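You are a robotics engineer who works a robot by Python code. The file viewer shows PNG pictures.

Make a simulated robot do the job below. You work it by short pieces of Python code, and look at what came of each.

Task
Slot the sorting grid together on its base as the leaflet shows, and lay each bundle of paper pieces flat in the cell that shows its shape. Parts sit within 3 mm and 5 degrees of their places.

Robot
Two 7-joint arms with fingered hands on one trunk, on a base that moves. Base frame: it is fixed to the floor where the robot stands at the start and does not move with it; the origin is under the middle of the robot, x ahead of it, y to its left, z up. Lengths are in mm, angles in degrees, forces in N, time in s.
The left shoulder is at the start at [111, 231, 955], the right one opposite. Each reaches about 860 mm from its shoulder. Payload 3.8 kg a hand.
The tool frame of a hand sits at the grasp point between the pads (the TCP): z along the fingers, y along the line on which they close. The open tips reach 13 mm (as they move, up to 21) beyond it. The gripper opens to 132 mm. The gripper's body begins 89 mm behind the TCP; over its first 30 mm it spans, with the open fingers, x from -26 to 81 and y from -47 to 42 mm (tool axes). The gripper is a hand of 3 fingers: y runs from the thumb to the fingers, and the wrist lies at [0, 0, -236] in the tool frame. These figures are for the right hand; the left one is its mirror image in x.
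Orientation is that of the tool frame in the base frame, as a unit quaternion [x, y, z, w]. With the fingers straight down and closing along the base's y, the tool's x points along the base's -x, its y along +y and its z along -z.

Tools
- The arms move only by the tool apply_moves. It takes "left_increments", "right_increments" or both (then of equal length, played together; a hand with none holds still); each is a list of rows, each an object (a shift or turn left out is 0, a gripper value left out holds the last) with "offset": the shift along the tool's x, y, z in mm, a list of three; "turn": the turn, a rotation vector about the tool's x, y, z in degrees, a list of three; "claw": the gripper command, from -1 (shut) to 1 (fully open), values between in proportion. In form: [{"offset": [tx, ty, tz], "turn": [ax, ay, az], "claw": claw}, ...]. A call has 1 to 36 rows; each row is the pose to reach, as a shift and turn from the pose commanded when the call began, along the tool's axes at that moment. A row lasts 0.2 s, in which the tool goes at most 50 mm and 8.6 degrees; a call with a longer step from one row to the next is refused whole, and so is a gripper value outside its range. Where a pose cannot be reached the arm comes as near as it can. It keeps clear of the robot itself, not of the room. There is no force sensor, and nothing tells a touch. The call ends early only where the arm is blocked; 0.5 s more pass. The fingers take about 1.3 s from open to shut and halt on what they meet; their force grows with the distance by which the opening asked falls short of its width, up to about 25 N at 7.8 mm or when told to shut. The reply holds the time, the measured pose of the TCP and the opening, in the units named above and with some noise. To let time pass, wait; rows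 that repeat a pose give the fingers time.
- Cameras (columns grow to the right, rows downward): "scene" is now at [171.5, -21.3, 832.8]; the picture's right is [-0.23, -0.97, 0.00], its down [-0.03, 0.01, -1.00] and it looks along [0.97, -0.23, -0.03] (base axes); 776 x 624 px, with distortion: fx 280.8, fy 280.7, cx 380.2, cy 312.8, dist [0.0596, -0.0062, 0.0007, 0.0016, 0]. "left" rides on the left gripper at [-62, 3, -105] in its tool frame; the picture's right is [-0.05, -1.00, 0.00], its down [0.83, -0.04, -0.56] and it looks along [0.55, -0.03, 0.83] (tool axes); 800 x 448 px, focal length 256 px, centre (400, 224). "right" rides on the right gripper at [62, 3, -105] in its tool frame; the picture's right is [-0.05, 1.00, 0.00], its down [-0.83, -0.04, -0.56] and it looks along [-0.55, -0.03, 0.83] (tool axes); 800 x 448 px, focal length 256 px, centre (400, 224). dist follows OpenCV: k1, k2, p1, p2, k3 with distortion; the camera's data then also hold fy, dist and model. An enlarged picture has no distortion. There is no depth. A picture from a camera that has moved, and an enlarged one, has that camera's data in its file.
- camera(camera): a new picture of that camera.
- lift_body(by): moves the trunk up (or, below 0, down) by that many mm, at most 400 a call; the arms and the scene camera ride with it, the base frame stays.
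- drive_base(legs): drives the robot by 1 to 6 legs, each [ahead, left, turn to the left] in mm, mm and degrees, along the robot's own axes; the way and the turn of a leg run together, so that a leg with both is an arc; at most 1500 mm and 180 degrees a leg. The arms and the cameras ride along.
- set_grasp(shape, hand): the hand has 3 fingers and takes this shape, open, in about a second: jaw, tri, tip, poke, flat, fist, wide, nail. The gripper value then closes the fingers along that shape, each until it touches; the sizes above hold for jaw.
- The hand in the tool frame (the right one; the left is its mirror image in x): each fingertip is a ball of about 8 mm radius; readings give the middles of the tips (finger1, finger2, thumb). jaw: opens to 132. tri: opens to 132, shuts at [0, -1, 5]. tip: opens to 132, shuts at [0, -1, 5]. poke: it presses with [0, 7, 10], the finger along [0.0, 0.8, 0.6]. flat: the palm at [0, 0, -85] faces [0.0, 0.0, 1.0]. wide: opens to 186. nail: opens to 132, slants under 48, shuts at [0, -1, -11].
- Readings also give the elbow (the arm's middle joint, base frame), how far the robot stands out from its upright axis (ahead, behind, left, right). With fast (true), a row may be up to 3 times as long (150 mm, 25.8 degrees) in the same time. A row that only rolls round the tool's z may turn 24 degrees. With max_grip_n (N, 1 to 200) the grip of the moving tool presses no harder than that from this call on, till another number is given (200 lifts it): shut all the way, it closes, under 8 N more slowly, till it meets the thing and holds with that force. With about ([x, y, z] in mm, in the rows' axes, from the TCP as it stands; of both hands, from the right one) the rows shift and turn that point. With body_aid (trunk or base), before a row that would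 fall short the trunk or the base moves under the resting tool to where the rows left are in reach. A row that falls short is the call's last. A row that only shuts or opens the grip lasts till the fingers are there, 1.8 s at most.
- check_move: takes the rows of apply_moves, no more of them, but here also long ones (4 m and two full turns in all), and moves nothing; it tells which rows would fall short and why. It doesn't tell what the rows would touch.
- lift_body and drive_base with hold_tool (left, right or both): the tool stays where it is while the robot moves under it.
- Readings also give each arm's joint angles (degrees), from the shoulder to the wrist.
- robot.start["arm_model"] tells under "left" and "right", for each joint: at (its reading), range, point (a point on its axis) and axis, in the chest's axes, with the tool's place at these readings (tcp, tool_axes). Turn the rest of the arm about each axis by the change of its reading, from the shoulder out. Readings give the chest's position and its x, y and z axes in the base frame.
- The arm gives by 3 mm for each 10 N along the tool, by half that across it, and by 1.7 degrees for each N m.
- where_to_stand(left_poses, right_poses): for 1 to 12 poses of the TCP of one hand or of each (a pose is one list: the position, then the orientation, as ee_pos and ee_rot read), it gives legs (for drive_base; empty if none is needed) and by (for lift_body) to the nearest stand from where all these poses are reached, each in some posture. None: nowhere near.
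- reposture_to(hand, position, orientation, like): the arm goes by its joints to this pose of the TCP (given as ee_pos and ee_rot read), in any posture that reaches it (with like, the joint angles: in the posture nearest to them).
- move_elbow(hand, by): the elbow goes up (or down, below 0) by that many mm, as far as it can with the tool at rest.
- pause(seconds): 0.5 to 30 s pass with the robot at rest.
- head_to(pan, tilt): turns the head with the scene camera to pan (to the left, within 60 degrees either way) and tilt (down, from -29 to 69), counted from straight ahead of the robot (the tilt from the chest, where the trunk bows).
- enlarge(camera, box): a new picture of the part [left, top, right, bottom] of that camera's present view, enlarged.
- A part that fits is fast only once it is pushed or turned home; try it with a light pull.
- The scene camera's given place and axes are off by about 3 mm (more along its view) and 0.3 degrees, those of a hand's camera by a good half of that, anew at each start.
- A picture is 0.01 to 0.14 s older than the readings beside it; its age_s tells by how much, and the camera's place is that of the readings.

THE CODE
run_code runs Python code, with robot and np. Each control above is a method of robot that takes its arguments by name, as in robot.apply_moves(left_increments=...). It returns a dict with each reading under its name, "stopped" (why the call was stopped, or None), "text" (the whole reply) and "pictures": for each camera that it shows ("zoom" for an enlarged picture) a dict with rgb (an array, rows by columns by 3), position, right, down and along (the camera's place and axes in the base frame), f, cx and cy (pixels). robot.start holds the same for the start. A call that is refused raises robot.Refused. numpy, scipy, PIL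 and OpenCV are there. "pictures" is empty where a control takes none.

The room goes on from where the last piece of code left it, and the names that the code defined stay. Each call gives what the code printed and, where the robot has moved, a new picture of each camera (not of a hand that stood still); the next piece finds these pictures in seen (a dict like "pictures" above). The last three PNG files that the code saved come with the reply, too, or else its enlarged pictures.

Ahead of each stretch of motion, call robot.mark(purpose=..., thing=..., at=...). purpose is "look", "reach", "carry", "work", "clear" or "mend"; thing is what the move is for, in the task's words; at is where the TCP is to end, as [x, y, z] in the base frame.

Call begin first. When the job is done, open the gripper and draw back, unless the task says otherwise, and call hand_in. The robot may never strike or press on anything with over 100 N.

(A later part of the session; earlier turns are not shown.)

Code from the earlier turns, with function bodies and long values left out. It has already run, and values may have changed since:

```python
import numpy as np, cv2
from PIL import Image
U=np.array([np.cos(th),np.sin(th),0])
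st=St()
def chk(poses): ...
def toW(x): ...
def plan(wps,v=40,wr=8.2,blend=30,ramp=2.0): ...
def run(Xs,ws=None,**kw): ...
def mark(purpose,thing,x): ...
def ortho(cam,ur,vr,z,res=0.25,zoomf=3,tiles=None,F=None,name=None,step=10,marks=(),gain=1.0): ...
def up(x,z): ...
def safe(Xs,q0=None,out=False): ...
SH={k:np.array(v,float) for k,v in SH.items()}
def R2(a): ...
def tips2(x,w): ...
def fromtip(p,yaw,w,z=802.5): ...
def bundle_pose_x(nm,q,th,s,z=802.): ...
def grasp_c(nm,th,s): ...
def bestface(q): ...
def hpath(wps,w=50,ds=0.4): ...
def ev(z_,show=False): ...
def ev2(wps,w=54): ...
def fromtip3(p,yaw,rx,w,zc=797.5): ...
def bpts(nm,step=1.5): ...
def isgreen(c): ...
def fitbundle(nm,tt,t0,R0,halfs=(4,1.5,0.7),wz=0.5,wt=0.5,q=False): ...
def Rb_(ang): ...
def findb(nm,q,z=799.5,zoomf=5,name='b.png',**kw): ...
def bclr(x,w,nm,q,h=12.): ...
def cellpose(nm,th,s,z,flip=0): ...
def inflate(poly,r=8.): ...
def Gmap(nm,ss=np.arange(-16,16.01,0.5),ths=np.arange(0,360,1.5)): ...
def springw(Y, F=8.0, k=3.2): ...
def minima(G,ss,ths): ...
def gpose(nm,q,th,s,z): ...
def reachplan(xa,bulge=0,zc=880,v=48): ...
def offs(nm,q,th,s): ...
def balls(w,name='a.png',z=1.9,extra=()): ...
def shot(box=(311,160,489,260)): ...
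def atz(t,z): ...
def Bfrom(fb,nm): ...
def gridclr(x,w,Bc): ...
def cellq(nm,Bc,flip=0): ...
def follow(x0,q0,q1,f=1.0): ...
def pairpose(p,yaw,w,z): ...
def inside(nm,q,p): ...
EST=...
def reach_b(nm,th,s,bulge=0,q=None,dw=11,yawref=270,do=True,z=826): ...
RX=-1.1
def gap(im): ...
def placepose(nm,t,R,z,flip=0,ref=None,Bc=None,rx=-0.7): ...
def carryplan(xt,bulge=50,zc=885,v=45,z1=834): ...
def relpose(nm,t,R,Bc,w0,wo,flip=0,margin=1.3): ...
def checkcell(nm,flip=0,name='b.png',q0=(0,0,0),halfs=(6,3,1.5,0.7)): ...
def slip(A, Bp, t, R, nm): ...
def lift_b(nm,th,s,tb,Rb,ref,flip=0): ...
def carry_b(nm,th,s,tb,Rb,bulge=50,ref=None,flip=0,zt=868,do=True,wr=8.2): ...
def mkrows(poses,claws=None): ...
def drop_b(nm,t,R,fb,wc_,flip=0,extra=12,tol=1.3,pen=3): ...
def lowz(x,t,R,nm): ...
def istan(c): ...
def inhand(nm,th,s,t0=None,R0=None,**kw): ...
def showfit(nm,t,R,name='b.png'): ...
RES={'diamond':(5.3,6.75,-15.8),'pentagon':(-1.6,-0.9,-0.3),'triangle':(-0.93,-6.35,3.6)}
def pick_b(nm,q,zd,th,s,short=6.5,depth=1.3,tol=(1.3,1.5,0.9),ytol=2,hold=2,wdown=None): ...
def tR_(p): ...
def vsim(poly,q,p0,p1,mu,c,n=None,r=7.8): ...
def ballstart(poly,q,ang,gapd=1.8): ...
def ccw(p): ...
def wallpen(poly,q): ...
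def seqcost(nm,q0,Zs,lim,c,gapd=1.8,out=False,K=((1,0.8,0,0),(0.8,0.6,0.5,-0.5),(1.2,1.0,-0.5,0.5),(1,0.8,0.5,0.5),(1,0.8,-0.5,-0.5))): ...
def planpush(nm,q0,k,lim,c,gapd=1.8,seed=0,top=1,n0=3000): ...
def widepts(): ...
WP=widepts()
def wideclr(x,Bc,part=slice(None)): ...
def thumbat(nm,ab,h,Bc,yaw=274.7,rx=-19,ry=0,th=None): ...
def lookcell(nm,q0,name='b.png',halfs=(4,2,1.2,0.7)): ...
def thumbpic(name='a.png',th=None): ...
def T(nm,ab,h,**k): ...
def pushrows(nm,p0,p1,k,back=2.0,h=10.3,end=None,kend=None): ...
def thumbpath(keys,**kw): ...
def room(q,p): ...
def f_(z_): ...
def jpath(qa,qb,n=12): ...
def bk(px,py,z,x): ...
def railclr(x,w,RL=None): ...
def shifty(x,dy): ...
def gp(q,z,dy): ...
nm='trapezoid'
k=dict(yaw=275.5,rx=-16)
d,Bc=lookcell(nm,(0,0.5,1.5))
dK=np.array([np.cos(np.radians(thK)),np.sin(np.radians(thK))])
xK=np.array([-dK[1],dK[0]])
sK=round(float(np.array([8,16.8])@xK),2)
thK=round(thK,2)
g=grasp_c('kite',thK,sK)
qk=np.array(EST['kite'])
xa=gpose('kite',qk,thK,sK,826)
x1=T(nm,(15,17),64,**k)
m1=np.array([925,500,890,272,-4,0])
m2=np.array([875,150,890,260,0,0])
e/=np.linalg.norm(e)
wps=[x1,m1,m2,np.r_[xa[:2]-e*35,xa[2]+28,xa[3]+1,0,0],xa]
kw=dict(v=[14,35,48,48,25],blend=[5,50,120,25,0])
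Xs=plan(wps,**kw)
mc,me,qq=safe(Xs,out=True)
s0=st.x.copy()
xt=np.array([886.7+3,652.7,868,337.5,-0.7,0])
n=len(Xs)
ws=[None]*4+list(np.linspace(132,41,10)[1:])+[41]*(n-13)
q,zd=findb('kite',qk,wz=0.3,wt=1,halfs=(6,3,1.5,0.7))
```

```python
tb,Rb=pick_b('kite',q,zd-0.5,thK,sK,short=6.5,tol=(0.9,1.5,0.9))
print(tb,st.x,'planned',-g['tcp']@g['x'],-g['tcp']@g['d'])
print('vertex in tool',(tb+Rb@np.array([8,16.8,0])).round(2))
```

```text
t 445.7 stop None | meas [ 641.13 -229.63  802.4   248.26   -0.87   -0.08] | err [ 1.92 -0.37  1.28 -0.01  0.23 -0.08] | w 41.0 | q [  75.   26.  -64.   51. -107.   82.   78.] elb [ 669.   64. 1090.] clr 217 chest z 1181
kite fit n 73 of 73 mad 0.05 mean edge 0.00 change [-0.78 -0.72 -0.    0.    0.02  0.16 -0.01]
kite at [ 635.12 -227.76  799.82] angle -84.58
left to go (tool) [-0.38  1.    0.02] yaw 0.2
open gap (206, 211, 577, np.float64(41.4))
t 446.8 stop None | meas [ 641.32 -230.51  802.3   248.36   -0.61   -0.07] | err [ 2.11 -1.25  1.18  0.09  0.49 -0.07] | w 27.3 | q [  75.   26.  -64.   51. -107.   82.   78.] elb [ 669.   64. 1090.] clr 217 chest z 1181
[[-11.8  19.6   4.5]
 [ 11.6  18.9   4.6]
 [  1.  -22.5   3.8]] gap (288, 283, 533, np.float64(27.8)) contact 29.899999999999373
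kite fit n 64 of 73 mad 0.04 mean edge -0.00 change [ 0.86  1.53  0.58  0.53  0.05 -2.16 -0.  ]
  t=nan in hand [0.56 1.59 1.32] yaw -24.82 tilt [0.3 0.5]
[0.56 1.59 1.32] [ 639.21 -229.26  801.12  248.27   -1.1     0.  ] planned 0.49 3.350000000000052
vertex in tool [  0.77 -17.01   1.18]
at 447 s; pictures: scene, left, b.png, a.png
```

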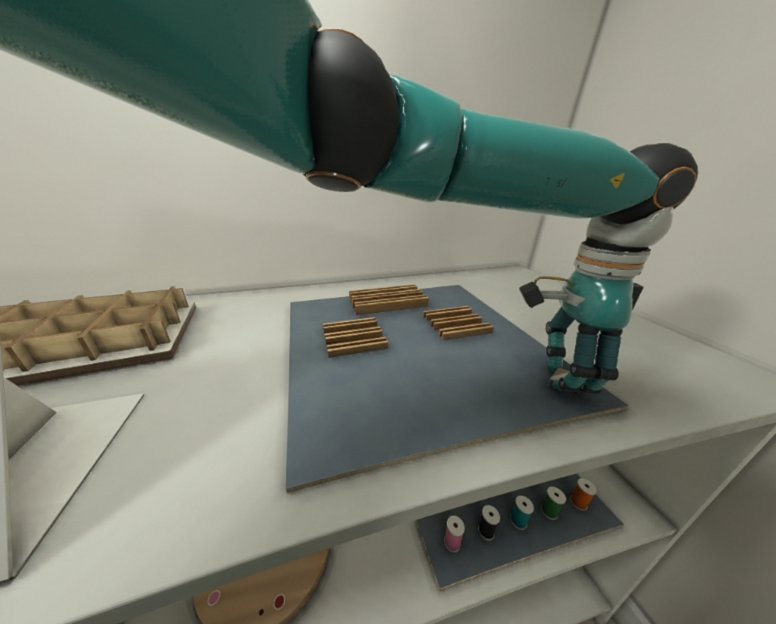

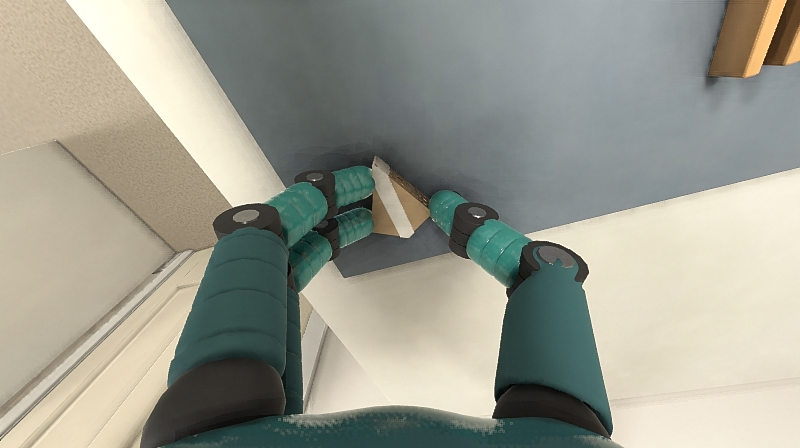

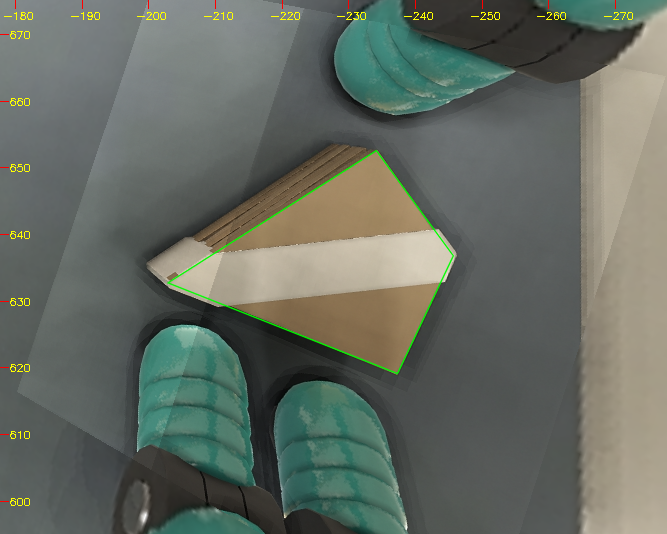

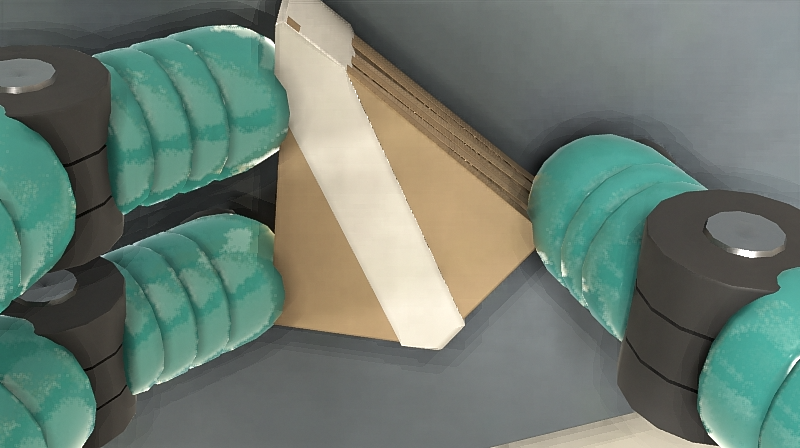

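```python
t2,Rb2=lift_b('kite',thK,sK,tb,Rb,337.5)
print(t2)
for b in (70,100): carry_b('kite',thK,sK,t2,Rb2,bulge=b,ref=337.5,do=False)
```

```text
t 448.2 stop None | meas [ 638.76 -229.52  821.2   248.26   -1.03   -0.03] | err [-0.45 -0.26  0.08 -0.01  0.07 -0.03] | w 26.5 | q [  76.   27.  -63.   54. -106.   84.   79.] elb [ 672.   66. 1097.] clr 216 chest z 1181
[[-11.8  19.6   4.5]
 [ 11.8  20.5   4.7]
 [ -0.2 -24.3   4.1]] (288, 283, 533, np.float64(27.8)) (290, 282, 532, np.float64(27.6)) slip px (0.992, 2)
kite fit n 57 of 73 mad 0.04 mean edge -0.02 change [ 0.32 -0.19 -0.32  0.7   0.38 -0.55  0.01]
  t=nan in hand [0.94 1.63 1.64] yaw -24.27 tilt [0.6 0.5]
[0.94 1.63 1.64]
[886.4 654.6 868.  340.4  -0.7   0. ] 26 (102, np.float64(0.0), array([  57.,  122., -147.,   73.,    6.,   44.,   26.]), array([ 723.,  503., 1301.]))
[886.4 654.6 868.  340.4  -0.7   0. ] 26 (103, np.float64(0.0), array([  57.,  122., -147.,   73.,    6.,   44.,   26.]), array([ 723.,  503., 1301.]))
at 448 s; pictures: scene, left, a.png
```

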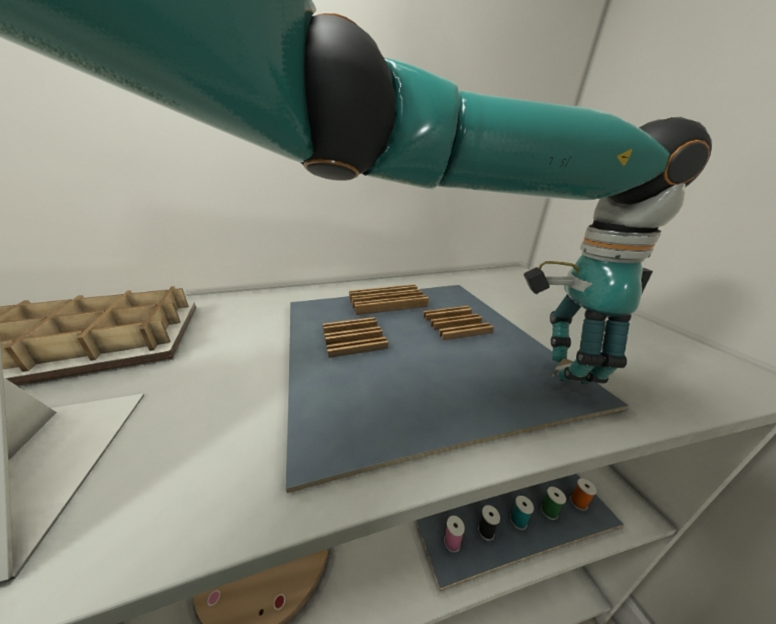

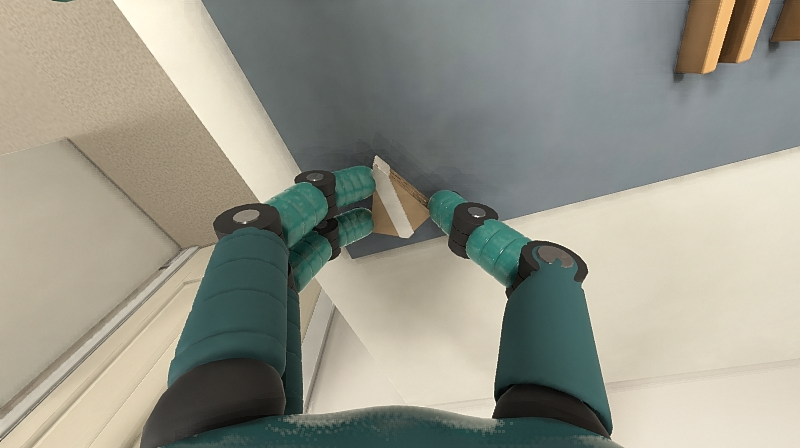

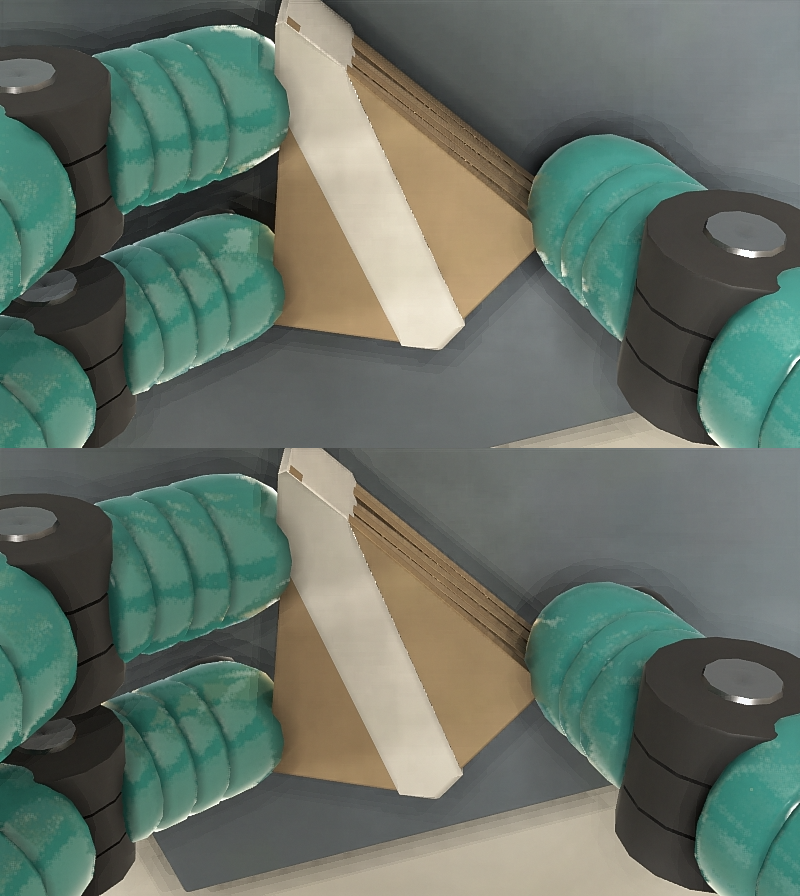

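```python
tb,Rb=t2,Rb2
t2,Rb2,fb=carry_b('kite',thK,sK,tb,Rb,bulge=100,ref=337.5)
print(t2,st.x)
Bc=Bfrom(fb,'kite');print(Bc)
xr=relpose('kite',t2,Rb2,Bc,29.9-3,29.9+12);print(safe([xr]))
```

```text
[886.4 654.6 868.  340.4  -0.7   0. ] 26 (103, np.float64(0.0), array([  57.,  122., -147.,   73.,    6.,   44.,   26.]), array([ 723.,  503., 1301.]))
t 453.9 stop None | meas [885.91 654.34 869.6  340.43  -0.72  -0.03] | err [-0.48 -0.25  1.6   0.08 -0.02 -0.03] | w 22.4 | q [  56.  122. -147.   73.    7.   44.   25.] elb [ 722.  504. 1298.] clr 153 chest z 1181
[[-11.9  18.    5.3]
 [ 11.7  18.2   4.9]
 [ -0.7 -19.7   3.6]] (319, 320, 489, np.float64(19.0))
kite fit n 10 of 73 mad 0.14 mean edge -0.06 change [-1.84  0.05 -0.13 -0.11  0.02 -4.31  0.  ]
  t=nan in hand [-0.76  2.34  1.77] yaw -19.96 tilt [-0.  -0.1]
base fit n 213 mad 0.016 | centre [929.79 517.77 797.55] yaw 4.472 tilt [-0.57  0.24] {} {'edge': 162, 'kite': 24, 'rect': 5, 'slot': 22}
[-0.76  2.34  1.77] [886.39 654.59 868.   340.35  -0.7    0.  ]
{'u': np.float64(929.8022296051242), 'v': np.float64(517.7675134357709), 'z': np.float64(798.4562314899031), 'yaw': np.float64(4.472003614579257)}
release [886.68 652.85 852.71 344.51  -0.7    0.  ] drop 41.3
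(148, np.float64(0.0), array([  49.,  117., -146.,   73.,   17.,   43.,   23.]), array([ 740.,  489., 1288.]))
at 454 s; pictures: scene, left, a.png
```

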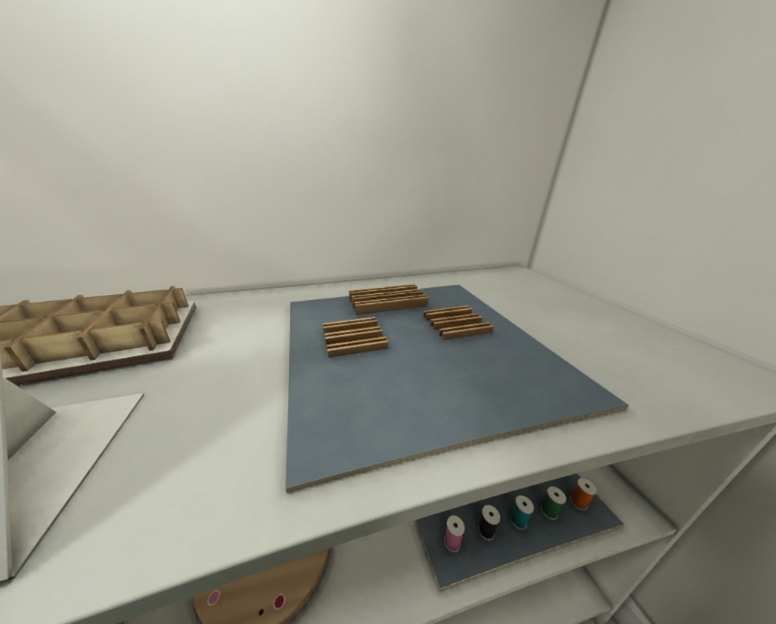

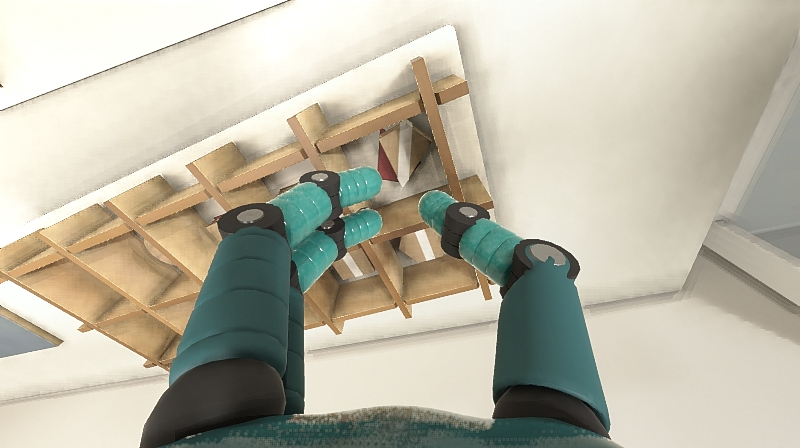

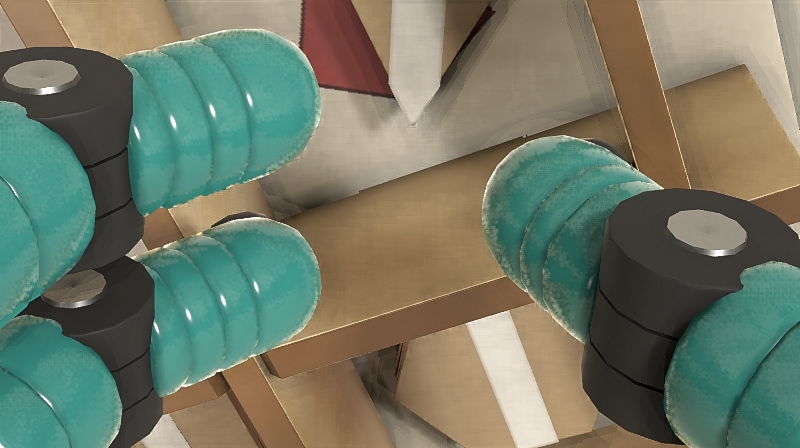

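```python
c=cellq('kite',Bc);print(c)
o=ortho('left',(c[0]-45,c[0]+45),(c[1]-50,c[1]+50),Bc['z']+11.2,res=0.12,zoomf=6,name='a.png',marks=[c[:2]+SH['kite']@R2(np.radians(c[2])).T])
z_=robot.enlarge(camera='left',box=[340,90,473,205])['pictures']['zoom'];Image.fromarray(z_['rgb']).save('b.png')
```

```text
[885.3  650.7    4.47]
at 454 s; pictures: a.png, b.png
```

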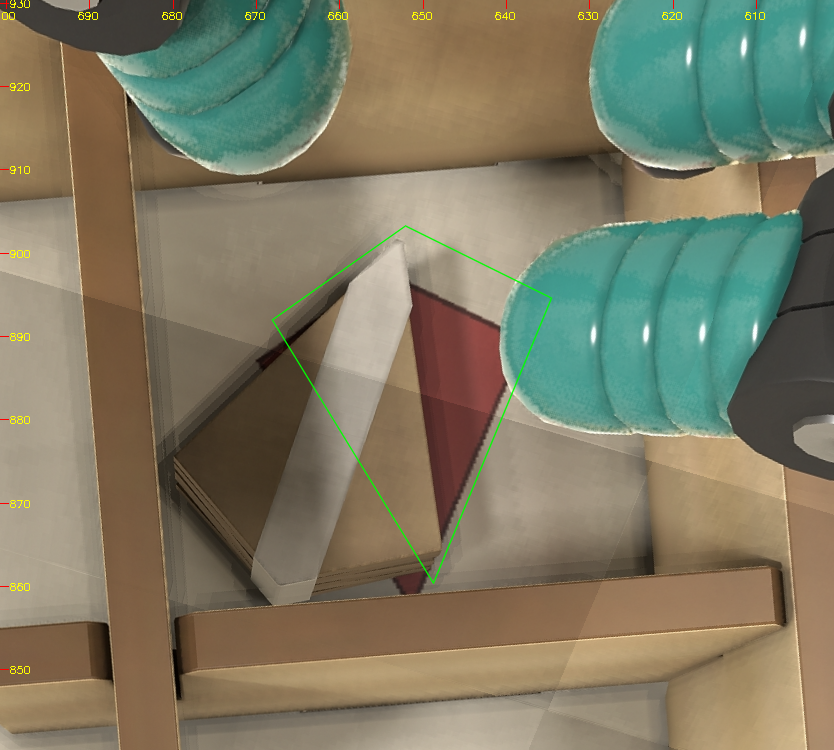

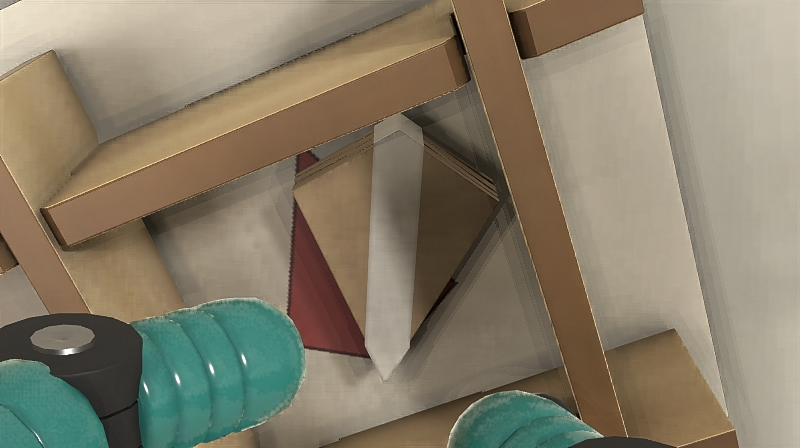

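```python
nm='kite'
d,Bc=lookcell('kite',(-7.5,11.5,156.5),halfs=(5,3,1.5,0.7));qK=d.copy()
for yaw,rx in ((340,-17),(340,-19),(364.5,-17),(364.5,-19),(320,-16)):
    k=dict(yaw=yaw,rx=rx);print(yaw,rx,safe([T(nm,(0,0),60,**k),T(nm,(0,0),10.3,**k)])[:3])
    print([wideclr(T(nm,p,10.3,**k),Bc) for p in ((0,0),(21,0),(-21,0),(0,21),(0,-21),(21,21),(-21,21),(21,-21),(-21,-21))])
print(len(WP),WP[-40:].round(1).tolist())
```

```text
base fit n 208 mad 0.016 | centre [929.8  517.78 797.77] yaw 4.473 tilt [-0.55  0.15] {} {'edge': 164, 'kite': 21, 'rect': 5, 'slot': 18}
kite fit n 47 of 73 mad 0.03 mean edge 0.04 change [-1.92  0.91  0.02  0.    0.   -0.21 -0.  ]
kite at [878.44 660.11 809.56] angle 160.76
==> kite off [ -6.1    9.89 156.29] | thumb [31.9 72. ] h 64.4
340 -17 (135, np.float64(0.0), array([  45.,  111., -147.,   73.,   32.,   58.,   10.]))
[9.1, -1.1, 0.6, -1.9, 1.8, -1.9, -1.9, -1.1, 0.6]
340 -19 (137, np.float64(0.0), array([  41.,  109., -147.,   71.,   36.,   63.,    8.]))
[12.8, -1.3, 0.9, -2.4, 2.0, -2.4, -2.4, -1.3, 0.9]
364.5 -17 (136, np.float64(0.0), array([  45.,  111., -147.,   73.,   40.,   56.,   29.]))
[15.0, 1.0, 1.0, -0.5, 2.0, -0.5, -0.5, 1.0, 1.0]
364.5 -19 (135, np.float64(0.0), array([  41.,  109., -146.,   72.,   45.,   60.,   27.]))
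[18.1, 1.0, 1.0, -1.1, 2.0, -1.1, -1.1, 1.0, 1.0]
320 -16 (133, np.float64(0.0), array([  47.,  112., -147.,   75.,   23.,   56.,   -5.]))
[19.2, -1.7, 0.7, -1.8, 0.7, -1.8, -1.8, -1.7, 0.7]
105 [[-7.5, 65.8, -14.0, 4.5], [-7.5, 67.0, -17.0, 4.5], [-7.5, 70.0, -18.2, 4.5], [-7.5, 73.0, -17.0, 4.5], [-12.0, 80.0, 7.0, 3.0], [12.0, 74.0, 5.0, 8.0], [12.0, 73.5, 2.6, 8.0], [12.0, 73.0, 0.2, 8.0], [12.0, 72.5, -2.1, 8.0], [12.0, 72.0, -4.5, 8.0], [12.0, 71.5, -6.9, 8.0], [12.0, 71.0, -9.2, 8.0], [12.0, 70.5, -11.6, 8.0], [12.0, 70.0, -14.0, 8.0], [12.0, 70.0, -14.0, 8.2], [12.0, 68.8, -18.0, 8.3], [12.0, 67.5, -22.0, 8.4], [12.0, 66.2, -26.0, 8.5], [12.0, 65.0, -30.0, 8.6], [12.0, 63.8, -34.0, 8.7], [12.0, 62.5, -38.0, 8.8], [12.0, 61.2, -42.0, 8.9], [12.0, 60.0, -46.0, 9.0], [7.5, 74.2, -14.0, 4.5], [7.5, 73.0, -11.0, 4.5], [7.5, 70.0, -9.8, 4.5], [7.5, 67.0, -11.0, 4.5], [7.5, 65.8, -14.0, 4.5], [7.5, 67.0, -17.0, 4.5], [7.5, 70.0, -18.2, 4.5], [7.5, 73.0, -17.0, 4.5], [16.5, 74.2, -14.0, 4.5], [16.5, 73.0, -11.0, 4.5], [16.5, 70.0, -9.8, 4.5], [16.5, 67.0, -11.0, 4.5], [16.5, 65.8, -14.0, 4.5], [16.5, 67.0, -17.0, 4.5], [16.5, 70.0, -18.2, 4.5], [16.5, 73.0, -17.0, 4.5], [12.0, 80.0, 7.0, 3.0]]
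at 454 s; pictures: b.png
```

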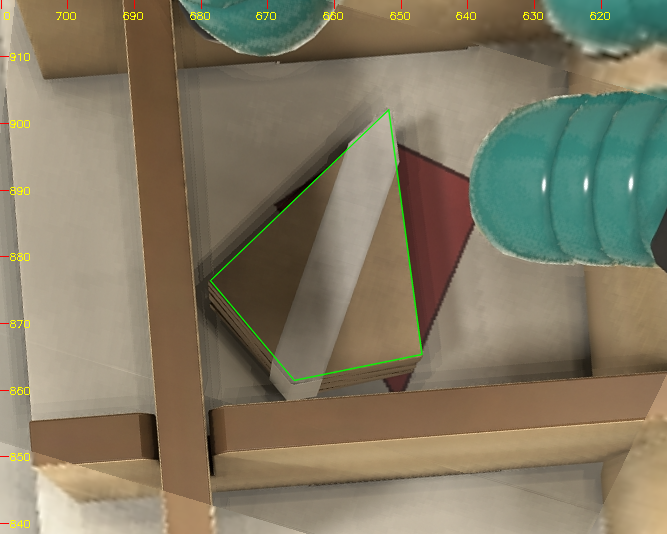

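```python
import time
PK=SH['kite'].astype(float)
def vpath(poly,q,P,mu,c,r=9.0):
    """q (N,3 rad), ball paths P (N,n+1,2) -> poses (N,n+1,3)"""
    q=np.array(q,float).copy();N=len(q);A=poly;Ed=np.roll(poly,-1,0)-A;L2=(Ed*Ed).sum(1);ar=np.arange(N);c2=np.broadcast_to(c,(N,))**2;out=[q.copy()]
    for k_ in range(P.shape[1]-1):
        p=P[:,k_];dp=P[:,k_+1]-p;cs,sn=np.cos(q[:,2]),np.sin(q[:,2]);rot=lambda v:np.c_[cs*v[:,0]+sn*v[:,1],-sn*v[:,0]+cs*v[:,1]]
        pl=rot(p-q[:,:2]);vl=rot(dp)
        t=np.clip(((pl[:,None]-A)*Ed).sum(2)/L2,0,1);C=A+Ed*t[...,None];D=np.linalg.norm(C-pl[:,None],axis=2);j=D.argmin(1);C=C[ar,j];D=D[ar,j]
        nn=(C-pl)/np.maximum(D,1e-6)[:,None];tt_=np.c_[-nn[:,1],nn[:,0]]
        vn=(vl*nn).sum(1)-(D-r);fr=np.clip(vn/np.maximum((vl*nn).sum(1),1e-9),0,1);vt=(vl*tt_).sum(1)*fr;act=vn>0
        rn=C[:,0]*nn[:,1]-C[:,1]*nn[:,0];rt=C[:,0]*tt_[:,1]-C[:,1]*tt_[:,0]
        Mnn=1+rn*rn/c2;Mtt=1+rt*rt/c2;Mnt=rn*rt/c2;det=Mnn*Mtt-Mnt**2
        fn=(Mtt*vn-Mnt*vt)/det;ft=(Mnn*vt-Mnt*vn)/det;sl=np.abs(ft)>mu*fn;sg=np.sign(ft)
        fs=vn/np.maximum(Mnn+Mnt*sg*mu,0.2);fn=np.where(sl,fs,fn)*act;ft=np.where(sl,fs*sg*mu,ft)*act
        d=nn*fn[:,None]+tt_*ft[:,None];q[:,0]+=cs*d[:,0]-sn*d[:,1];q[:,1]+=sn*d[:,0]+cs*d[:,1];q[:,2]+=(rn*fn+rt*ft)/c2;out.append(q.copy())
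    return np.stack(out,1)
def offs(poly,R_,ds):
    pts=[];nr=[]
    for i in range(len(poly)):
        a,b,c_=poly[i],poly[(i+1)%len(poly)],poly[(i+2)%len(poly)];e=(b-a)/np.linalg.norm(b-a);n=np.array([e[1],-e[0]]);e2=(c_-b)/np.linalg.norm(c_-b);n2=np.array([e2[1],-e2[0]])
        L=np.linalg.norm(b-a)
        for t in np.arange(0,L,L/round(L/ds)):pts.append(a+e*t+n*R_);nr.append(n)
        a0=np.arctan2(n[1],n[0]);da=(np.arctan2(n2[1],n2[0])-a0)%(2*np.pi)
        for t in np.arange(0,da-1e-6,da/round(da*R_/ds)):m=np.array([np.cos(a0+t),np.sin(a0+t)]);pts.append(b+m*R_);nr.append(m)
    return np.array(pts),np.array(nr)
def mklib(VAR,gap_=1.5,n=100,ds=0.5):
    pts,nr=offs(PK,9+gap_,2.2);hs=np.radians([-50,-33,-16,0,16,33,50]);ks=np.array([-1/14,-1/22,-1/35,-1/70,0,1/70,1/35,1/22,1/14])
    I,H,K_=[a.ravel() for a in np.meshgrid(np.arange(len(pts)),hs,ks,indexing='ij')]
    an=np.arctan2(-nr[I,1],-nr[I,0])[:,None]+H[:,None]+K_[:,None]*ds*(np.arange(n)+.5)
    P=np.concatenate([pts[I][:,None],pts[I][:,None]+np.cumsum(np.stack([np.cos(an),np.sin(an)],2)*ds,1)],1)
    Q=np.stack([vpath(PK,np.zeros((len(P),3)),P+np.array(o),mu,c) for c,mu,o in VAR],1).astype(np.float32)
    ms=np.array([4,5,6,7,8,10,12,14,17,20,24,28,33,39,46,54,62,70,80,90,100]);pi,mi=[a.ravel() for a in np.meshgrid(np.arange(len(P)),ms,indexing='ij')]
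    E=Q[pi,:,mi];Ep=Q[pi,:,mi-2];wt=np.array([1,1,25.]);mov=np.linalg.norm((E-Ep)*wt,axis=2)[:,0]>0.45
    sp=np.sqrt((((E-E[:,:1])*wt)**2).sum(2).mean(1));ok=mov&(sp<5)&(E[:,0,2]<np.radians(30))
    pi,mi,E,sp=pi[ok],mi[ok],E[ok],sp[ok]
    key=np.c_[I[pi]//2,np.round(E[:,0,0]/1.8),np.round(E[:,0,1]/1.8),np.round(np.degrees(E[:,0,2])/4)].astype(int)
    o=np.argsort(sp+mi*0.01);_,f=np.unique(key[o],axis=0,return_index=True);s_=o[f]
    return dict(P=P,Q=Q,pi=pi[s_],mi=mi[s_],E=E[s_],sp=sp[s_])
BL=np.array([[-21.3,-21.8],[21.3,20.0]]);WL=30.3
def boxes(lib,th,nv=3):
    """for a start angle: the box of start places from which each push fits"""
    R_=R2(th);Pw=lib['P']@R_.T;lo=BL[0]-np.minimum.accumulate(Pw,1);hi=BL[1]-np.maximum.accumulate(Pw,1)
    if 'Vx' not in lib:
        Q=lib['Q'][:,:nv,::2];cs,sn=np.cos(Q[...,2:]),np.sin(Q[...,2:])
        lib['Vx']=(Q[...,:1]+cs*PK[:,0]-sn*PK[:,1]).astype(np.float32);lib['Vy']=(Q[...,1:2]+sn*PK[:,0]+cs*PK[:,1]).astype(np.float32)
    X=np.float32(R_[0,0])*lib['Vx']+np.float32(R_[0,1])*lib['Vy'];Y=np.float32(R_[1,0])*lib['Vx']+np.float32(R_[1,1])*lib['Vy']
    mn=np.minimum.accumulate(np.stack([X.min((1,3)),Y.min((1,3))],2),1);mx=np.maximum.accumulate(np.stack([X.max((1,3)),Y.max((1,3))],2),1)
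    p,m=lib['pi'],lib['mi'];return np.maximum(lo[p,m],-WL-mn[p,(m+1)//2]),np.minimum(hi[p,m],WL-mx[p,(m+1)//2])
t0=time.time()
VAR=[(20,0.3,(0,0)),(16,0.45,(0.3,0.3)),(24,0.2,(-0.3,-0.3)),(20,0.6,(0.8,-0.8)),(20,0.2,(-0.8,0.8))]
lib=mklib(VAR);print(len(lib['P']),len(lib['pi']),time.time()-t0)
lo,hi=boxes(lib,np.radians(qK[2]));f=((lo<=qK[:2])&(hi>=qK[:2])).all(1);print(f.sum(),np.degrees(lib['E'][f,0,2]).min(),time.time()-t0)
```

```text
5103 11500 4.78310227394104
136 -22.574192 5.35779070854187
at 454 s; pictures: none, as the robot has not moved
```

```python
GA=np.arange(-16,16.1,2.);GT=np.arange(-28,173,4.);NA,NT=len(GA),len(GT)
def sidx(a,b,t):
    i=np.clip(np.round((a-GA[0])/2),0,NA-1);j=np.clip(np.round((b-GA[0])/2),0,NA-1);k_=np.clip(np.round((t-GT[0])/4),0,NT-1);return ((k_*NA+i)*NA+j).astype(np.int16)
def solve(lib,it=14):
    AB=np.stack(np.meshgrid(GA,GA,indexing='ij'),2).reshape(-1,2);SI=[];NI=[];CO=[];ca=(1+lib['mi']*0.5/90).astype(np.float32)
    for k_,t in enumerate(GT):
        lo,hi=boxes(lib,np.radians(t));s_,a_=np.nonzero(((lo[None]<=AB[:,None])&(hi[None]>=AB[:,None])).all(2))
        Dp=lib['E'][:,:,:2]@R2(np.radians(t)).T
        NI.append(sidx(AB[s_,:1]+Dp[a_,:,0],AB[s_,1:]+Dp[a_,:,1],t+np.degrees(lib['E'][a_,:,2])));SI.append((k_*NA*NA+s_).astype(np.int16));CO.append(ca[a_])
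    SI,NI,CO=np.concatenate(SI),np.concatenate(NI),np.concatenate(CO);us,st_=np.unique(SI,return_index=True)
    tt,aa,bb=np.meshgrid(GT,GA,GA,indexing='ij');V0=np.where((np.hypot(aa,bb)<2.1)&(np.abs(tt)<1),0.15*(np.hypot(aa,bb)>1),np.where((np.hypot(aa,bb)<2.1)&(np.abs(tt)<5),0.6,20.)).ravel().astype(np.float32);Vv=V0.copy()
    for i in range(it):
        Qv=CO+Vv[NI].mean(1);Vv[us]=np.minimum(V0[us],np.minimum.reduceat(Qv,st_))
    print(len(SI));return Vv.reshape(NT,NA,NA)
t0=time.time();VV=solve(lib);print(time.time()-t0)
from scipy.ndimage import map_coordinates
def val(q):
    q=np.asarray(q);return map_coordinates(VV,[(q[...,2]-GT[0])/4,(q[...,0]-GA[0])/2,(q[...,1]-GA[0])/2],order=1,mode='nearest')
def best(q,top=1):
    lo,hi=boxes(lib,np.radians(q[2]));f=np.where(((lo<=q[:2])&(hi>=q[:2])).all(1))[0];R_=R2(np.radians(q[2]))
    N_=np.concatenate([q[:2]+lib['E'][f,:,:2]@R_.T,q[2]+np.degrees(lib['E'][f,:,2:])],2);c_=1+lib['mi'][f]*0.5/90+val(N_).mean(1);o=np.argsort(c_)[:top]
    return [dict(P=q[:2]+lib['P'][lib['pi'][f[i]],:lib['mi'][f[i]]+1]@R_.T,N=N_[i],c=c_[i]) for i in o]
def rollout(q,n=10):
    q=np.array(q,float);out=[]
    for i in range(n):
        if np.hypot(*q[:2])<2 and abs(q[2])<3:break
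        b=best(q)[0];print(q.round(1),'cost %.2f'%b['c'],'ball',b['P'][0].round(1),b['P'][len(b['P'])//2].round(1),b['P'][-1].round(1),'len',(len(b['P'])-1)/2,'sd',b['N'].std(0).round(1));out.append((q,b));q=b['N'][0]
    print(q.round(1));return out
ro=rollout(qK)
```

```text
1966461
38.776402711868286
[ -6.1   9.9 156.3] cost 21.02 ball [-17.4 -12.6] [-17.5 -11.6] [-17.6 -10.6] len 2.0 sd [0.1 0.4 0.6]
[ -6.1  10.3 155.7] cost 21.02 ball [-17.6 -12.1] [-17.6 -11.1] [-17.8 -10.1] len 2.0 sd [0.1 0.4 0.6]
[ -6.   10.6 155.2] cost 21.02 ball [-17.7 -11.6] [-17.8 -10.7] [-17.9  -9.7] len 2.0 sd [0.1 0.4 0.6]
[ -5.9  11.  154.6] cost 21.02 ball [-17.9 -11.2] [-18.  -10.2] [-18.1  -9.2] len 2.0 sd [0.1 0.4 0.6]
[ -5.9  11.4 154. ] cost 21.02 ball [19.7 13.7] [18.9 13.1] [18.1 12.5] len 2.0 sd [0.2 0.1 0.5]
[ -6.2  11.3 153.5] cost 21.02 ball [19.4 13.3] [18.6 12.7] [17.8 12.1] len 2.0 sd [0.2 0.1 0.5]
[ -6.6  11.1 152.9] cost 21.02 ball [-19.2 -10.7] [-19.2  -9.7] [-19.3  -8.7] len 2.0 sd [0.1 0.4 0.6]
[ -6.5  11.5 152.4] cost 21.02 ball [19.1 13.1] [18.3 12.5] [17.5 11.9] len 2.0 sd [0.2 0.1 0.5]
[ -6.9  11.4 151.8] cost 21.02 ball [18.8 12.7] [18.  12.1] [17.2 11.5] len 2.0 sd [0.2 0.1 0.5]
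[ -7.2  11.2 151.3] cost 21.02 ball [18.5 12.3] [17.6 11.8] [16.8 11.2] len 2.0 sd [0.2 0.1 0.5]
[ -7.6  11.1 150.7]
at 454 s; pictures: none, as the robot has not moved
```

```python
for k_,t in enumerate(GT):
    if k_%2==0: print(t,'min %.1f'%VV[k_].min(),'n<19',int((VV[k_]<19).sum()),'n<12',int((VV[k_]<12).sum()),'argmin',GA[list(np.unravel_index(VV[k_].argmin(),(NA,NA)))])
np.set_printoptions(linewidth=200)
print(VV[list(GT).index(156)].round().astype(int)[::-1,::-1])
print(VV[list(GT).index(40)].round().astype(int)[::-1,::-1])
```

```text
-28.0 min 3.8 n<19 44 n<12 28 argmin [-8. -2.]
-20.0 min 2.6 n<19 50 n<12 35 argmin [-6. -2.]
-12.0 min 1.7 n<19 49 n<12 39 argmin [0. 2.]
-4.0 min 0.6 n<19 50 n<12 40 argmin [-2.  0.]
4.0 min 0.6 n<19 49 n<12 42 argmin [-2.  0.]
12.0 min 1.4 n<19 46 n<12 39 argmin [-2. -4.]
20.0 min 2.6 n<19 46 n<12 35 argmin [-6.  0.]
28.0 min 3.7 n<19 42 n<12 28 argmin [-6.  2.]
36.0 min 6.3 n<19 38 n<12 23 argmin [-2.  2.]
44.0 min 9.1 n<19 35 n<12 13 argmin [-4.  0.]
52.0 min 11.8 n<19 26 n<12 1 argmin [-2.  0.]
60.0 min 14.6 n<19 16 n<12 0 argmin [ 2. -2.]
68.0 min 17.9 n<19 9 n<12 0 argmin [ 6. -2.]
76.0 min 18.9 n<19 1 n<12 0 argmin [ 6. -2.]
84.0 min 20.0 n<19 0 n<12 0 argmin [-16. -16.]
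92.0 min 20.0 n<19 0 n<12 0 argmin [-16. -16.]
100.0 min 20.0 n<19 0 n<12 0 argmin [-16. -16.]
108.0 min 20.0 n<19 0 n<12 0 argmin [-16. -16.]
116.0 min 20.0 n<19 0 n<12 0 argmin [-16. -16.]
124.0 min 20.0 n<19 0 n<12 0 argmin [-16. -16.]
132.0 min 20.0 n<19 0 n<12 0 argmin [-16. -16.]
140.0 min 20.0 n<19 0 n<12 0 argmin [-16. -16.]
148.0 min 20.0 n<19 0 n<12 0 argmin [-16. -16.]
156.0 min 20.0 n<19 0 n<12 0 argmin [-16. -16.]
164.0 min 20.0 n<19 0 n<12 0 argmin [-16. -16.]
172.0 min 20.0 n<19 0 n<12 0 argmin [-16. -16.]
[[20 20 20 20 20 20 20 20 20 20 20 20 20 20 20 20 20]
 [20 20 20 20 20 20 20 20 20 20 20 20 20 20 20 20 20]
 [20 20 20 20 20 20 20 20 20 20 20 20 20 20 20 20 20]
 [20 20 20 20 20 20 20 20 20 20 20 20 20 20 20 20 20]
 [20 20 20 20 20 20 20 20 20 20 20 20 20 20 20 20 20]
 [20 20 20 20 20 20 20 20 20 20 20 20 20 20 20 20 20]
 [20 20 20 20 20 20 20 20 20 20 20 20 20 20 20 20 20]
 [20 20 20 20 20 20 20 20 20 20 20 20 20 20 20 20 20]
 [20 20 20 20 20 20 20 20 20 20 20 20 20 20 20 20 20]
 [20 20 20 20 20 20 20 20 20 20 20 20 20 20 20 20 20]
 [20 20 20 20 20 20 20 20 20 20 20 20 20 20 20 20 20]
 [20 20 20 20 20 20 20 20 20 20 20 20 20 20 20 20 20]
 [20 20 20 20 20 20 20 20 20 20 20 20 20 20 20 20 20]
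 [20 20 20 20 20 20 20 20 20 20 20 20 20 20 20 20 20]
 [20 20 20 20 20 20 20 20 20 20 20 20 20 20 20 20 20]
 [20 20 20 20 20 20 20 20 20 20 20 20 20 20 20 20 20]
 [20 20 20 20 20 20 20 20 20 20 20 20 20 20 20 20 20]]
[[20 20 20 20 20 20 20 20 20 20 20 20 20 20 20 20 20]
 [20 20 20 20 20 20 20 20 20 20 20 20 20 20 20 20 20]
 [20 20 20 20 20 20 20 20 20 20 20 20 20 20 20 20 20]
 [20 20 20 20 20 20 20 20 20 20 20 20 20 20 20 20 20]
 [20 20 20 20 20 20 20 20 20 20 20 20 20 20 20 20 20]
 [20 20 20 20 20 20 20 20 19 17 20 20 20 20 20 20 20]
 [20 20 20 20 20 20 20 17 15 13 20 20 20 20 20 20 20]
 [20 20 20 20 20 20 17 14 11 11 20 20 20 20 20 20 20]
 [20 20 20 20 20 18 12 10 10 10 19 20 20 20 20 20 20]
 [20 20 20 20 20 16  9  8  8  9 11 19 20 20 20 20 20]
 [20 20 20 20 20 12  9  8  8  9 10 11 20 20 20 20 20]
 [20 20 20 20 20 20 20 18 11  9 10 11 18 20 20 20 20]
 [20 20 20 20 20 20 20 20 20 13 15 15 20 20 20 20 20]
 [20 20 20 20 20 20 20 20 20 20 20 20 20 20 20 20 20]
 [20 20 20 20 20 20 20 20 20 20 20 20 20 20 20 20 20]
 [20 20 20 20 20 20 20 20 20 20 20 20 20 20 20 20 20]
 [20 20 20 20 20 20 20 20 20 20 20 20 20 20 20 20 20]]
at 454 s; pictures: none, as the robot has not moved
```

```python
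f32=np.float32
PKx,PKy=PK[:,0].astype(f32),PK[:,1].astype(f32);EDx,EDy=np.roll(PKx,-1)-PKx,np.roll(PKy,-1)-PKy;EL2=EDx**2+EDy**2
def wsim(q,P,mu,muw,c,rec=None,r=9.0,WW=31.0,nit=5):
    """q (N,3 rad); P (n+1,2,N) ball path; gives poses and worst pinch at the steps rec"""
    x,y,th=[np.array(q[:,i],f32) for i in range(3)];N=len(x);ic=f32(1)/np.asarray(c,f32)**2;mu=np.asarray(mu,f32);muw=np.asarray(muw,f32)
    jam=np.zeros(N,f32);out=[];rec=set(range(1,len(P))) if rec is None else set(rec)
    for k_ in range(len(P)-1):
        px,py=P[k_];dx,dy=P[k_+1]-P[k_];cs,sn=np.cos(th),np.sin(th);lx=cs*(px-x)+sn*(py-y);ly=-sn*(px-x)+cs*(py-y)
        for j in range(4):
            t=np.clip(((lx-PKx[j])*EDx[j]+(ly-PKy[j])*EDy[j])/EL2[j],0,1);cx=PKx[j]+EDx[j]*t;cy=PKy[j]+EDy[j]*t;d2=(cx-lx)**2+(cy-ly)**2
            if j==0:Cx,Cy,D=cx,cy,d2
            else:m=d2<D;Cx=np.where(m,cx,Cx);Cy=np.where(m,cy,Cy);D=np.minimum(D,d2)
        D=np.sqrt(D)+f32(1e-6);rx=cs*Cx-sn*Cy;ry=sn*Cx+cs*Cy;nx=(x+rx-px)/D;ny=(y+ry-py)/D;g=D-f32(r)
        vx=cs[:,None]*PKx-sn[:,None]*PKy;vy=sn[:,None]*PKx+cs[:,None]*PKy
        sa=np.where(2*x+vx.max(1)+vx.min(1)>0,f32(1),f32(-1));sb=np.where(2*y+vy.max(1)+vy.min(1)>0,f32(1),f32(-1));ar=np.arange(N)
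        ja=(vx*sa[:,None]).argmax(1);jb=(vy*sb[:,None]).argmax(1);ax,ay,bx,by=vx[ar,ja],vy[ar,ja],vx[ar,jb],vy[ar,jb]
        ga=f32(WW)-sa*(x+ax);gb=f32(WW)-sb*(y+by);jam=np.maximum(jam,np.maximum(-g,0)+np.maximum(-np.minimum(ga,gb),0)*f32(0.7))
        vn=nx*dx+ny*dy;need=vn-g;fr=np.clip(need/np.maximum(vn,f32(1e-6)),0,1);vt=(-ny*dx+nx*dy)*fr
        rn=rx*ny-ry*nx;rt=rx*nx+ry*ny;Mnn=1+rn*rn*ic;Mtt=1+rt*rt*ic;Mnt=rn*rt*ic;det=Mnn*Mtt-Mnt**2
        def ball(bn,bt,Mnn,Mtt,Mnt,det,mu):
            fn=(Mtt*bn-Mnt*bt)/det;ft=(Mnn*bt-Mnt*bn)/det;sl=np.abs(ft)>mu*fn;sg=np.sign(ft)*mu;fs=bn/np.maximum(Mnn+Mnt*sg,f32(0.2));act=bn>0
            return np.where(sl,fs,fn)*act,np.where(sl,fs*sg,ft)*act
        fn,ft=ball(need,vt,Mnn,Mtt,Mnt,det,mu);ux=nx*fn-ny*ft;uy=ny*fn+nx*ft;w=(rn*fn+rt*ft)*ic
        i=np.nonzero((sa*(ux-w*ay)>ga)|(sb*(uy+w*bx)>gb))[0]
        if len(i):
            S_=lambda v:v[i] if np.ndim(v) else v;ic_=S_(ic);U_=[ux[i],uy[i],w[i]];z0=np.zeros(len(i),f32);Cs=[]
            for nx_,ny_,rx_,ry_,bn,bt,m_,l0 in((-sa[i],z0,ax[i],ay[i],-ga[i],z0,S_(muw),(z0,z0)),(z0,-sb[i],bx[i],by[i],-gb[i],z0,S_(muw),(z0,z0)),(nx[i],ny[i],rx[i],ry[i],need[i],vt[i],S_(mu),(fn[i],ft[i]))):
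                rn_=rx_*ny_-ry_*nx_;rt_=rx_*nx_+ry_*ny_;a1=1+rn_*rn_*ic_;a2=1+rt_*rt_*ic_;a3=rn_*rt_*ic_;Cs.append([nx_,ny_,rn_,rt_,a1,a2,a3,a1*a2-a3*a3,bn,bt,m_,l0[0],l0[1]])
            for it in range(nit):
                for C in Cs:
                    nx_,ny_,rn_,rt_,a1,a2,a3,dt,bn,bt,m_,ln,lt=C
                    en=bn-(nx_*U_[0]+ny_*U_[1]+rn_*U_[2])+a1*ln+a3*lt;et=bt-(-ny_*U_[0]+nx_*U_[1]+rt_*U_[2])+a3*ln+a2*lt
                    l1,l2=ball(en,et,a1,a2,a3,dt,m_);d1,d2=l1-ln,l2-lt;C[11],C[12]=l1,l2
                    U_=[U_[0]+nx_*d1-ny_*d2,U_[1]+ny_*d1+nx_*d2,U_[2]+(rn_*d1+rt_*d2)*ic_]
            ux[i],uy[i],w[i]=U_
        x=x+ux;y=y+uy;th=th+w
        if k_+1 in rec:out.append(np.stack([x,y,np.degrees(th),jam],1))
    return np.stack(out,1)
LIM=21.0;DS=0.6;MS=[4,6,9,13,18,24,31,39,48,58,70]
def acts(qs,dsp=3.2,hs=(-50,-25,0,25,50),ks=(-1/14,-1/30,0,1/30),n=70,gap_=1.3):
    pts,nr=offs(PK,9+gap_,dsp);th=np.radians(qs[:,2]);cs,sn=np.cos(th)[:,None],np.sin(th)[:,None]
    X=qs[:,:1]+cs*pts[:,0]-sn*pts[:,1];Y=qs[:,1:2]+sn*pts[:,0]+cs*pts[:,1];si,pi=np.nonzero((np.abs(X)<=LIM+0.4)&(np.abs(Y)<=LIM+0.4))
    H,K_=[a.ravel() for a in np.meshgrid(np.radians(hs),ks,indexing='ij')];m=len(H)
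    a0=(np.repeat(th[si]+np.arctan2(-nr[pi,1],-nr[pi,0]),m)+np.tile(H,len(si))).astype(f32);kk=np.tile(K_,len(si)).astype(f32)
    P=np.empty((n+1,2,len(a0)),f32);P[0,0]=np.repeat(X[si,pi],m);P[0,1]=np.repeat(Y[si,pi],m)
    for j in range(n):
        an=a0+kk*f32(DS*(j+.5));P[j+1,0]=np.clip(P[j,0]+DS*np.cos(an),-LIM,LIM);P[j+1,1]=np.clip(P[j,1]+DS*np.sin(an),-LIM,LIM)
    return np.repeat(si,m),P
t0=time.time();si,P_=acts(qK[None],dsp=2,hs=range(-60,61,15),ks=(-1/10,-1/14,-1/20,-1/35,0,1/35,1/18));print(P_.shape)
for mu,muw,c_ in ((0.3,0.3,20),(0.3,0.6,20),(0.3,1.0,20),(0.9,0.6,20),(0.3,0.6,15)):
    o=wsim(np.tile(np.r_[qK[:2],np.radians(qK[2])],(len(si),1)),P_,mu,muw,c_,rec=MS);ok=o[...,3]<0.7
    for sg in (1,-1):
        z=np.where(ok,o[...,2]*sg,999);i,j=np.unravel_index(z.argmin(),z.shape);print(mu,muw,c_,o[i,j].round(1),P_[0,:,i].round(1),P_[MS[j]//2,:,i].round(1),P_[MS[j],:,i].round(1))
print(time.time()-t0)
```

```text
(71, 2, 1827)
0.3 0.3 20 [-16.8   7.7  75.4   0.4] [21.1 10.9] [13.6 -7.9] [ -6.2 -11. ]
0.3 0.3 20 [-16.   17.9 213.6   0.6] [ 11.5 -10.8] [10.3 10.2] [ 9.1 21. ]
0.3 0.6 20 [-17.    7.2  74.2   0.7] [21.1 10.9] [13.6 -7.9] [ -6.2 -11. ]
0.3 0.6 20 [-15.3  18.8 209.2   0.6] [ 15.4 -10.6] [4.5 6.2] [13.5 21. ]
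0.3 1.0 20 [-17.1   7.2  74.5   0.7] [21.1 10.9] [13.6 -7.9] [ -6.2 -11. ]
0.3 1.0 20 [ -7.6  20.2 209.    0.6] [ 13.5 -10.7] [17.2  3.2] [15.  17.3]
0.9 0.6 20 [-16.3  -1.8  77.8   0.6] [21.1 10.9] [13.  -8.2] [ -4.4 -19.4]
0.9 0.6 20 [-16.7  19.9 209.7   0.7] [ 13.5 -10.7] [17.5  5.6] [ 6.5 18.1]
0.3 0.6 15 [-19.4   7.6  63.9   0.6] [21.1 10.9] [ 8.4 -5.4] [-11.4 -11.7]
0.3 0.6 15 [-16.3  18.6 212.4   0.7] [ 19.4 -10.1] [14.1 10.2] [ 8.7 21. ]
1.736574649810791
at 454 s; pictures: none, as the robot has not moved
```

```python
GA=np.arange(-20,20.1,2.);NA=len(GA)
def inside(qs,W_=31.0):
    th=np.radians(qs[:,2]);vx=np.cos(th)[:,None]*PK[:,0]-np.sin(th)[:,None]*PK[:,1];vy=np.sin(th)[:,None]*PK[:,0]+np.cos(th)[:,None]*PK[:,1]
    o=qs.copy();o[:,0]=np.clip(qs[:,0],-W_-vx.min(1),W_-vx.max(1));o[:,1]=np.clip(qs[:,1],-W_-vy.min(1),W_-vy.max(1));return o
WV=[(20,0.35,0.6,(0,0)),(16,0.9,0.9,(0.5,-0.5)),(23,0.25,0.35,(-0.5,0.5))]
def trans(qs,VAR,**kw):
    si,P=acts(qs,**kw);q=np.c_[qs[si,:2],np.radians(qs[si,2])]
    O=np.stack([wsim(q,P+np.array(o,f32)[None,:,None],mu,muw,c,rec=MS) for c,mu,muw,o in VAR],2)
    prev=np.concatenate([qs[si][:,None].astype(f32),O[:,:-1,0,:3]],1);mv=np.linalg.norm((O[:,:,0,:3]-prev)*f32([1,1,0.4]),axis=2)>0.25*DS*np.diff([0]+MS)
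    ok=(O[...,3].max(2)<0.9)&mv;i,j=np.nonzero(ok);return si[i],i,j,O[i,j,:,:3],P
TR={}
def fill(tmax=50):
    t0=time.time();AB=np.stack(np.meshgrid(GA,GA,indexing='ij'),2).reshape(-1,2)
    for t in range(0,90,5):
        if t in TR:continue
        qs=np.c_[AB,np.full(len(AB),float(t))];qi=inside(qs);v=np.nonzero(np.abs(qi-qs).max(1)<1.99)[0];parts=[]
        for ch in np.array_split(v,8):
            s_,i,j,O,P=trans(qi[ch],WV);parts.append((ch[s_].astype(np.int16),j.astype(np.int8),O.astype(np.float16)))
        TR[t]=[np.concatenate(p) for p in zip(*parts)];print(t,len(v),len(TR[t][0]),round(time.time()-t0))
        if time.time()-t0>tmax:break
fill(40)
```

```text
0 187 313733 22
5 192 327337 44
at 454 s; pictures: none, as the robot has not moved
```

```python
fill(80)
```

```text
10 192 324526 23
15 204 333506 47
20 221 365871 74
25 252 399063 103
at 454 s; pictures: none, as the robot has not moved
```

```python
fill(80)
```

```text
30 252 392358 28
35 255 406790 57
40 240 395683 85
at 454 s; pictures: none, as the robot has not moved
```

```python
fill(80)
```

```text
45 225 371536 26
50 240 398356 55
55 255 410235 84
at 454 s; pictures: none, as the robot has not moved
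```

```python
fill(80);print(sorted(TR))
```

```text
60 252 399732 29
65 252 404907 58
70 221 371022 84
[0, 5, 10, 15, 20, 25, 30, 35, 40, 45, 50, 55, 60, 65, 70]
at 454 s; pictures: none, as the robot has not moved
```

```python
fill(100);print(sorted(TR))
```

```text
75 204 337935 23
80 192 327117 45
85 192 327965 67
[0, 5, 10, 15, 20, 25, 30, 35, 40, 45, 50, 55, 60, 65, 70, 75, 80, 85]
at 454 s; pictures: none, as the robot has not moved
```

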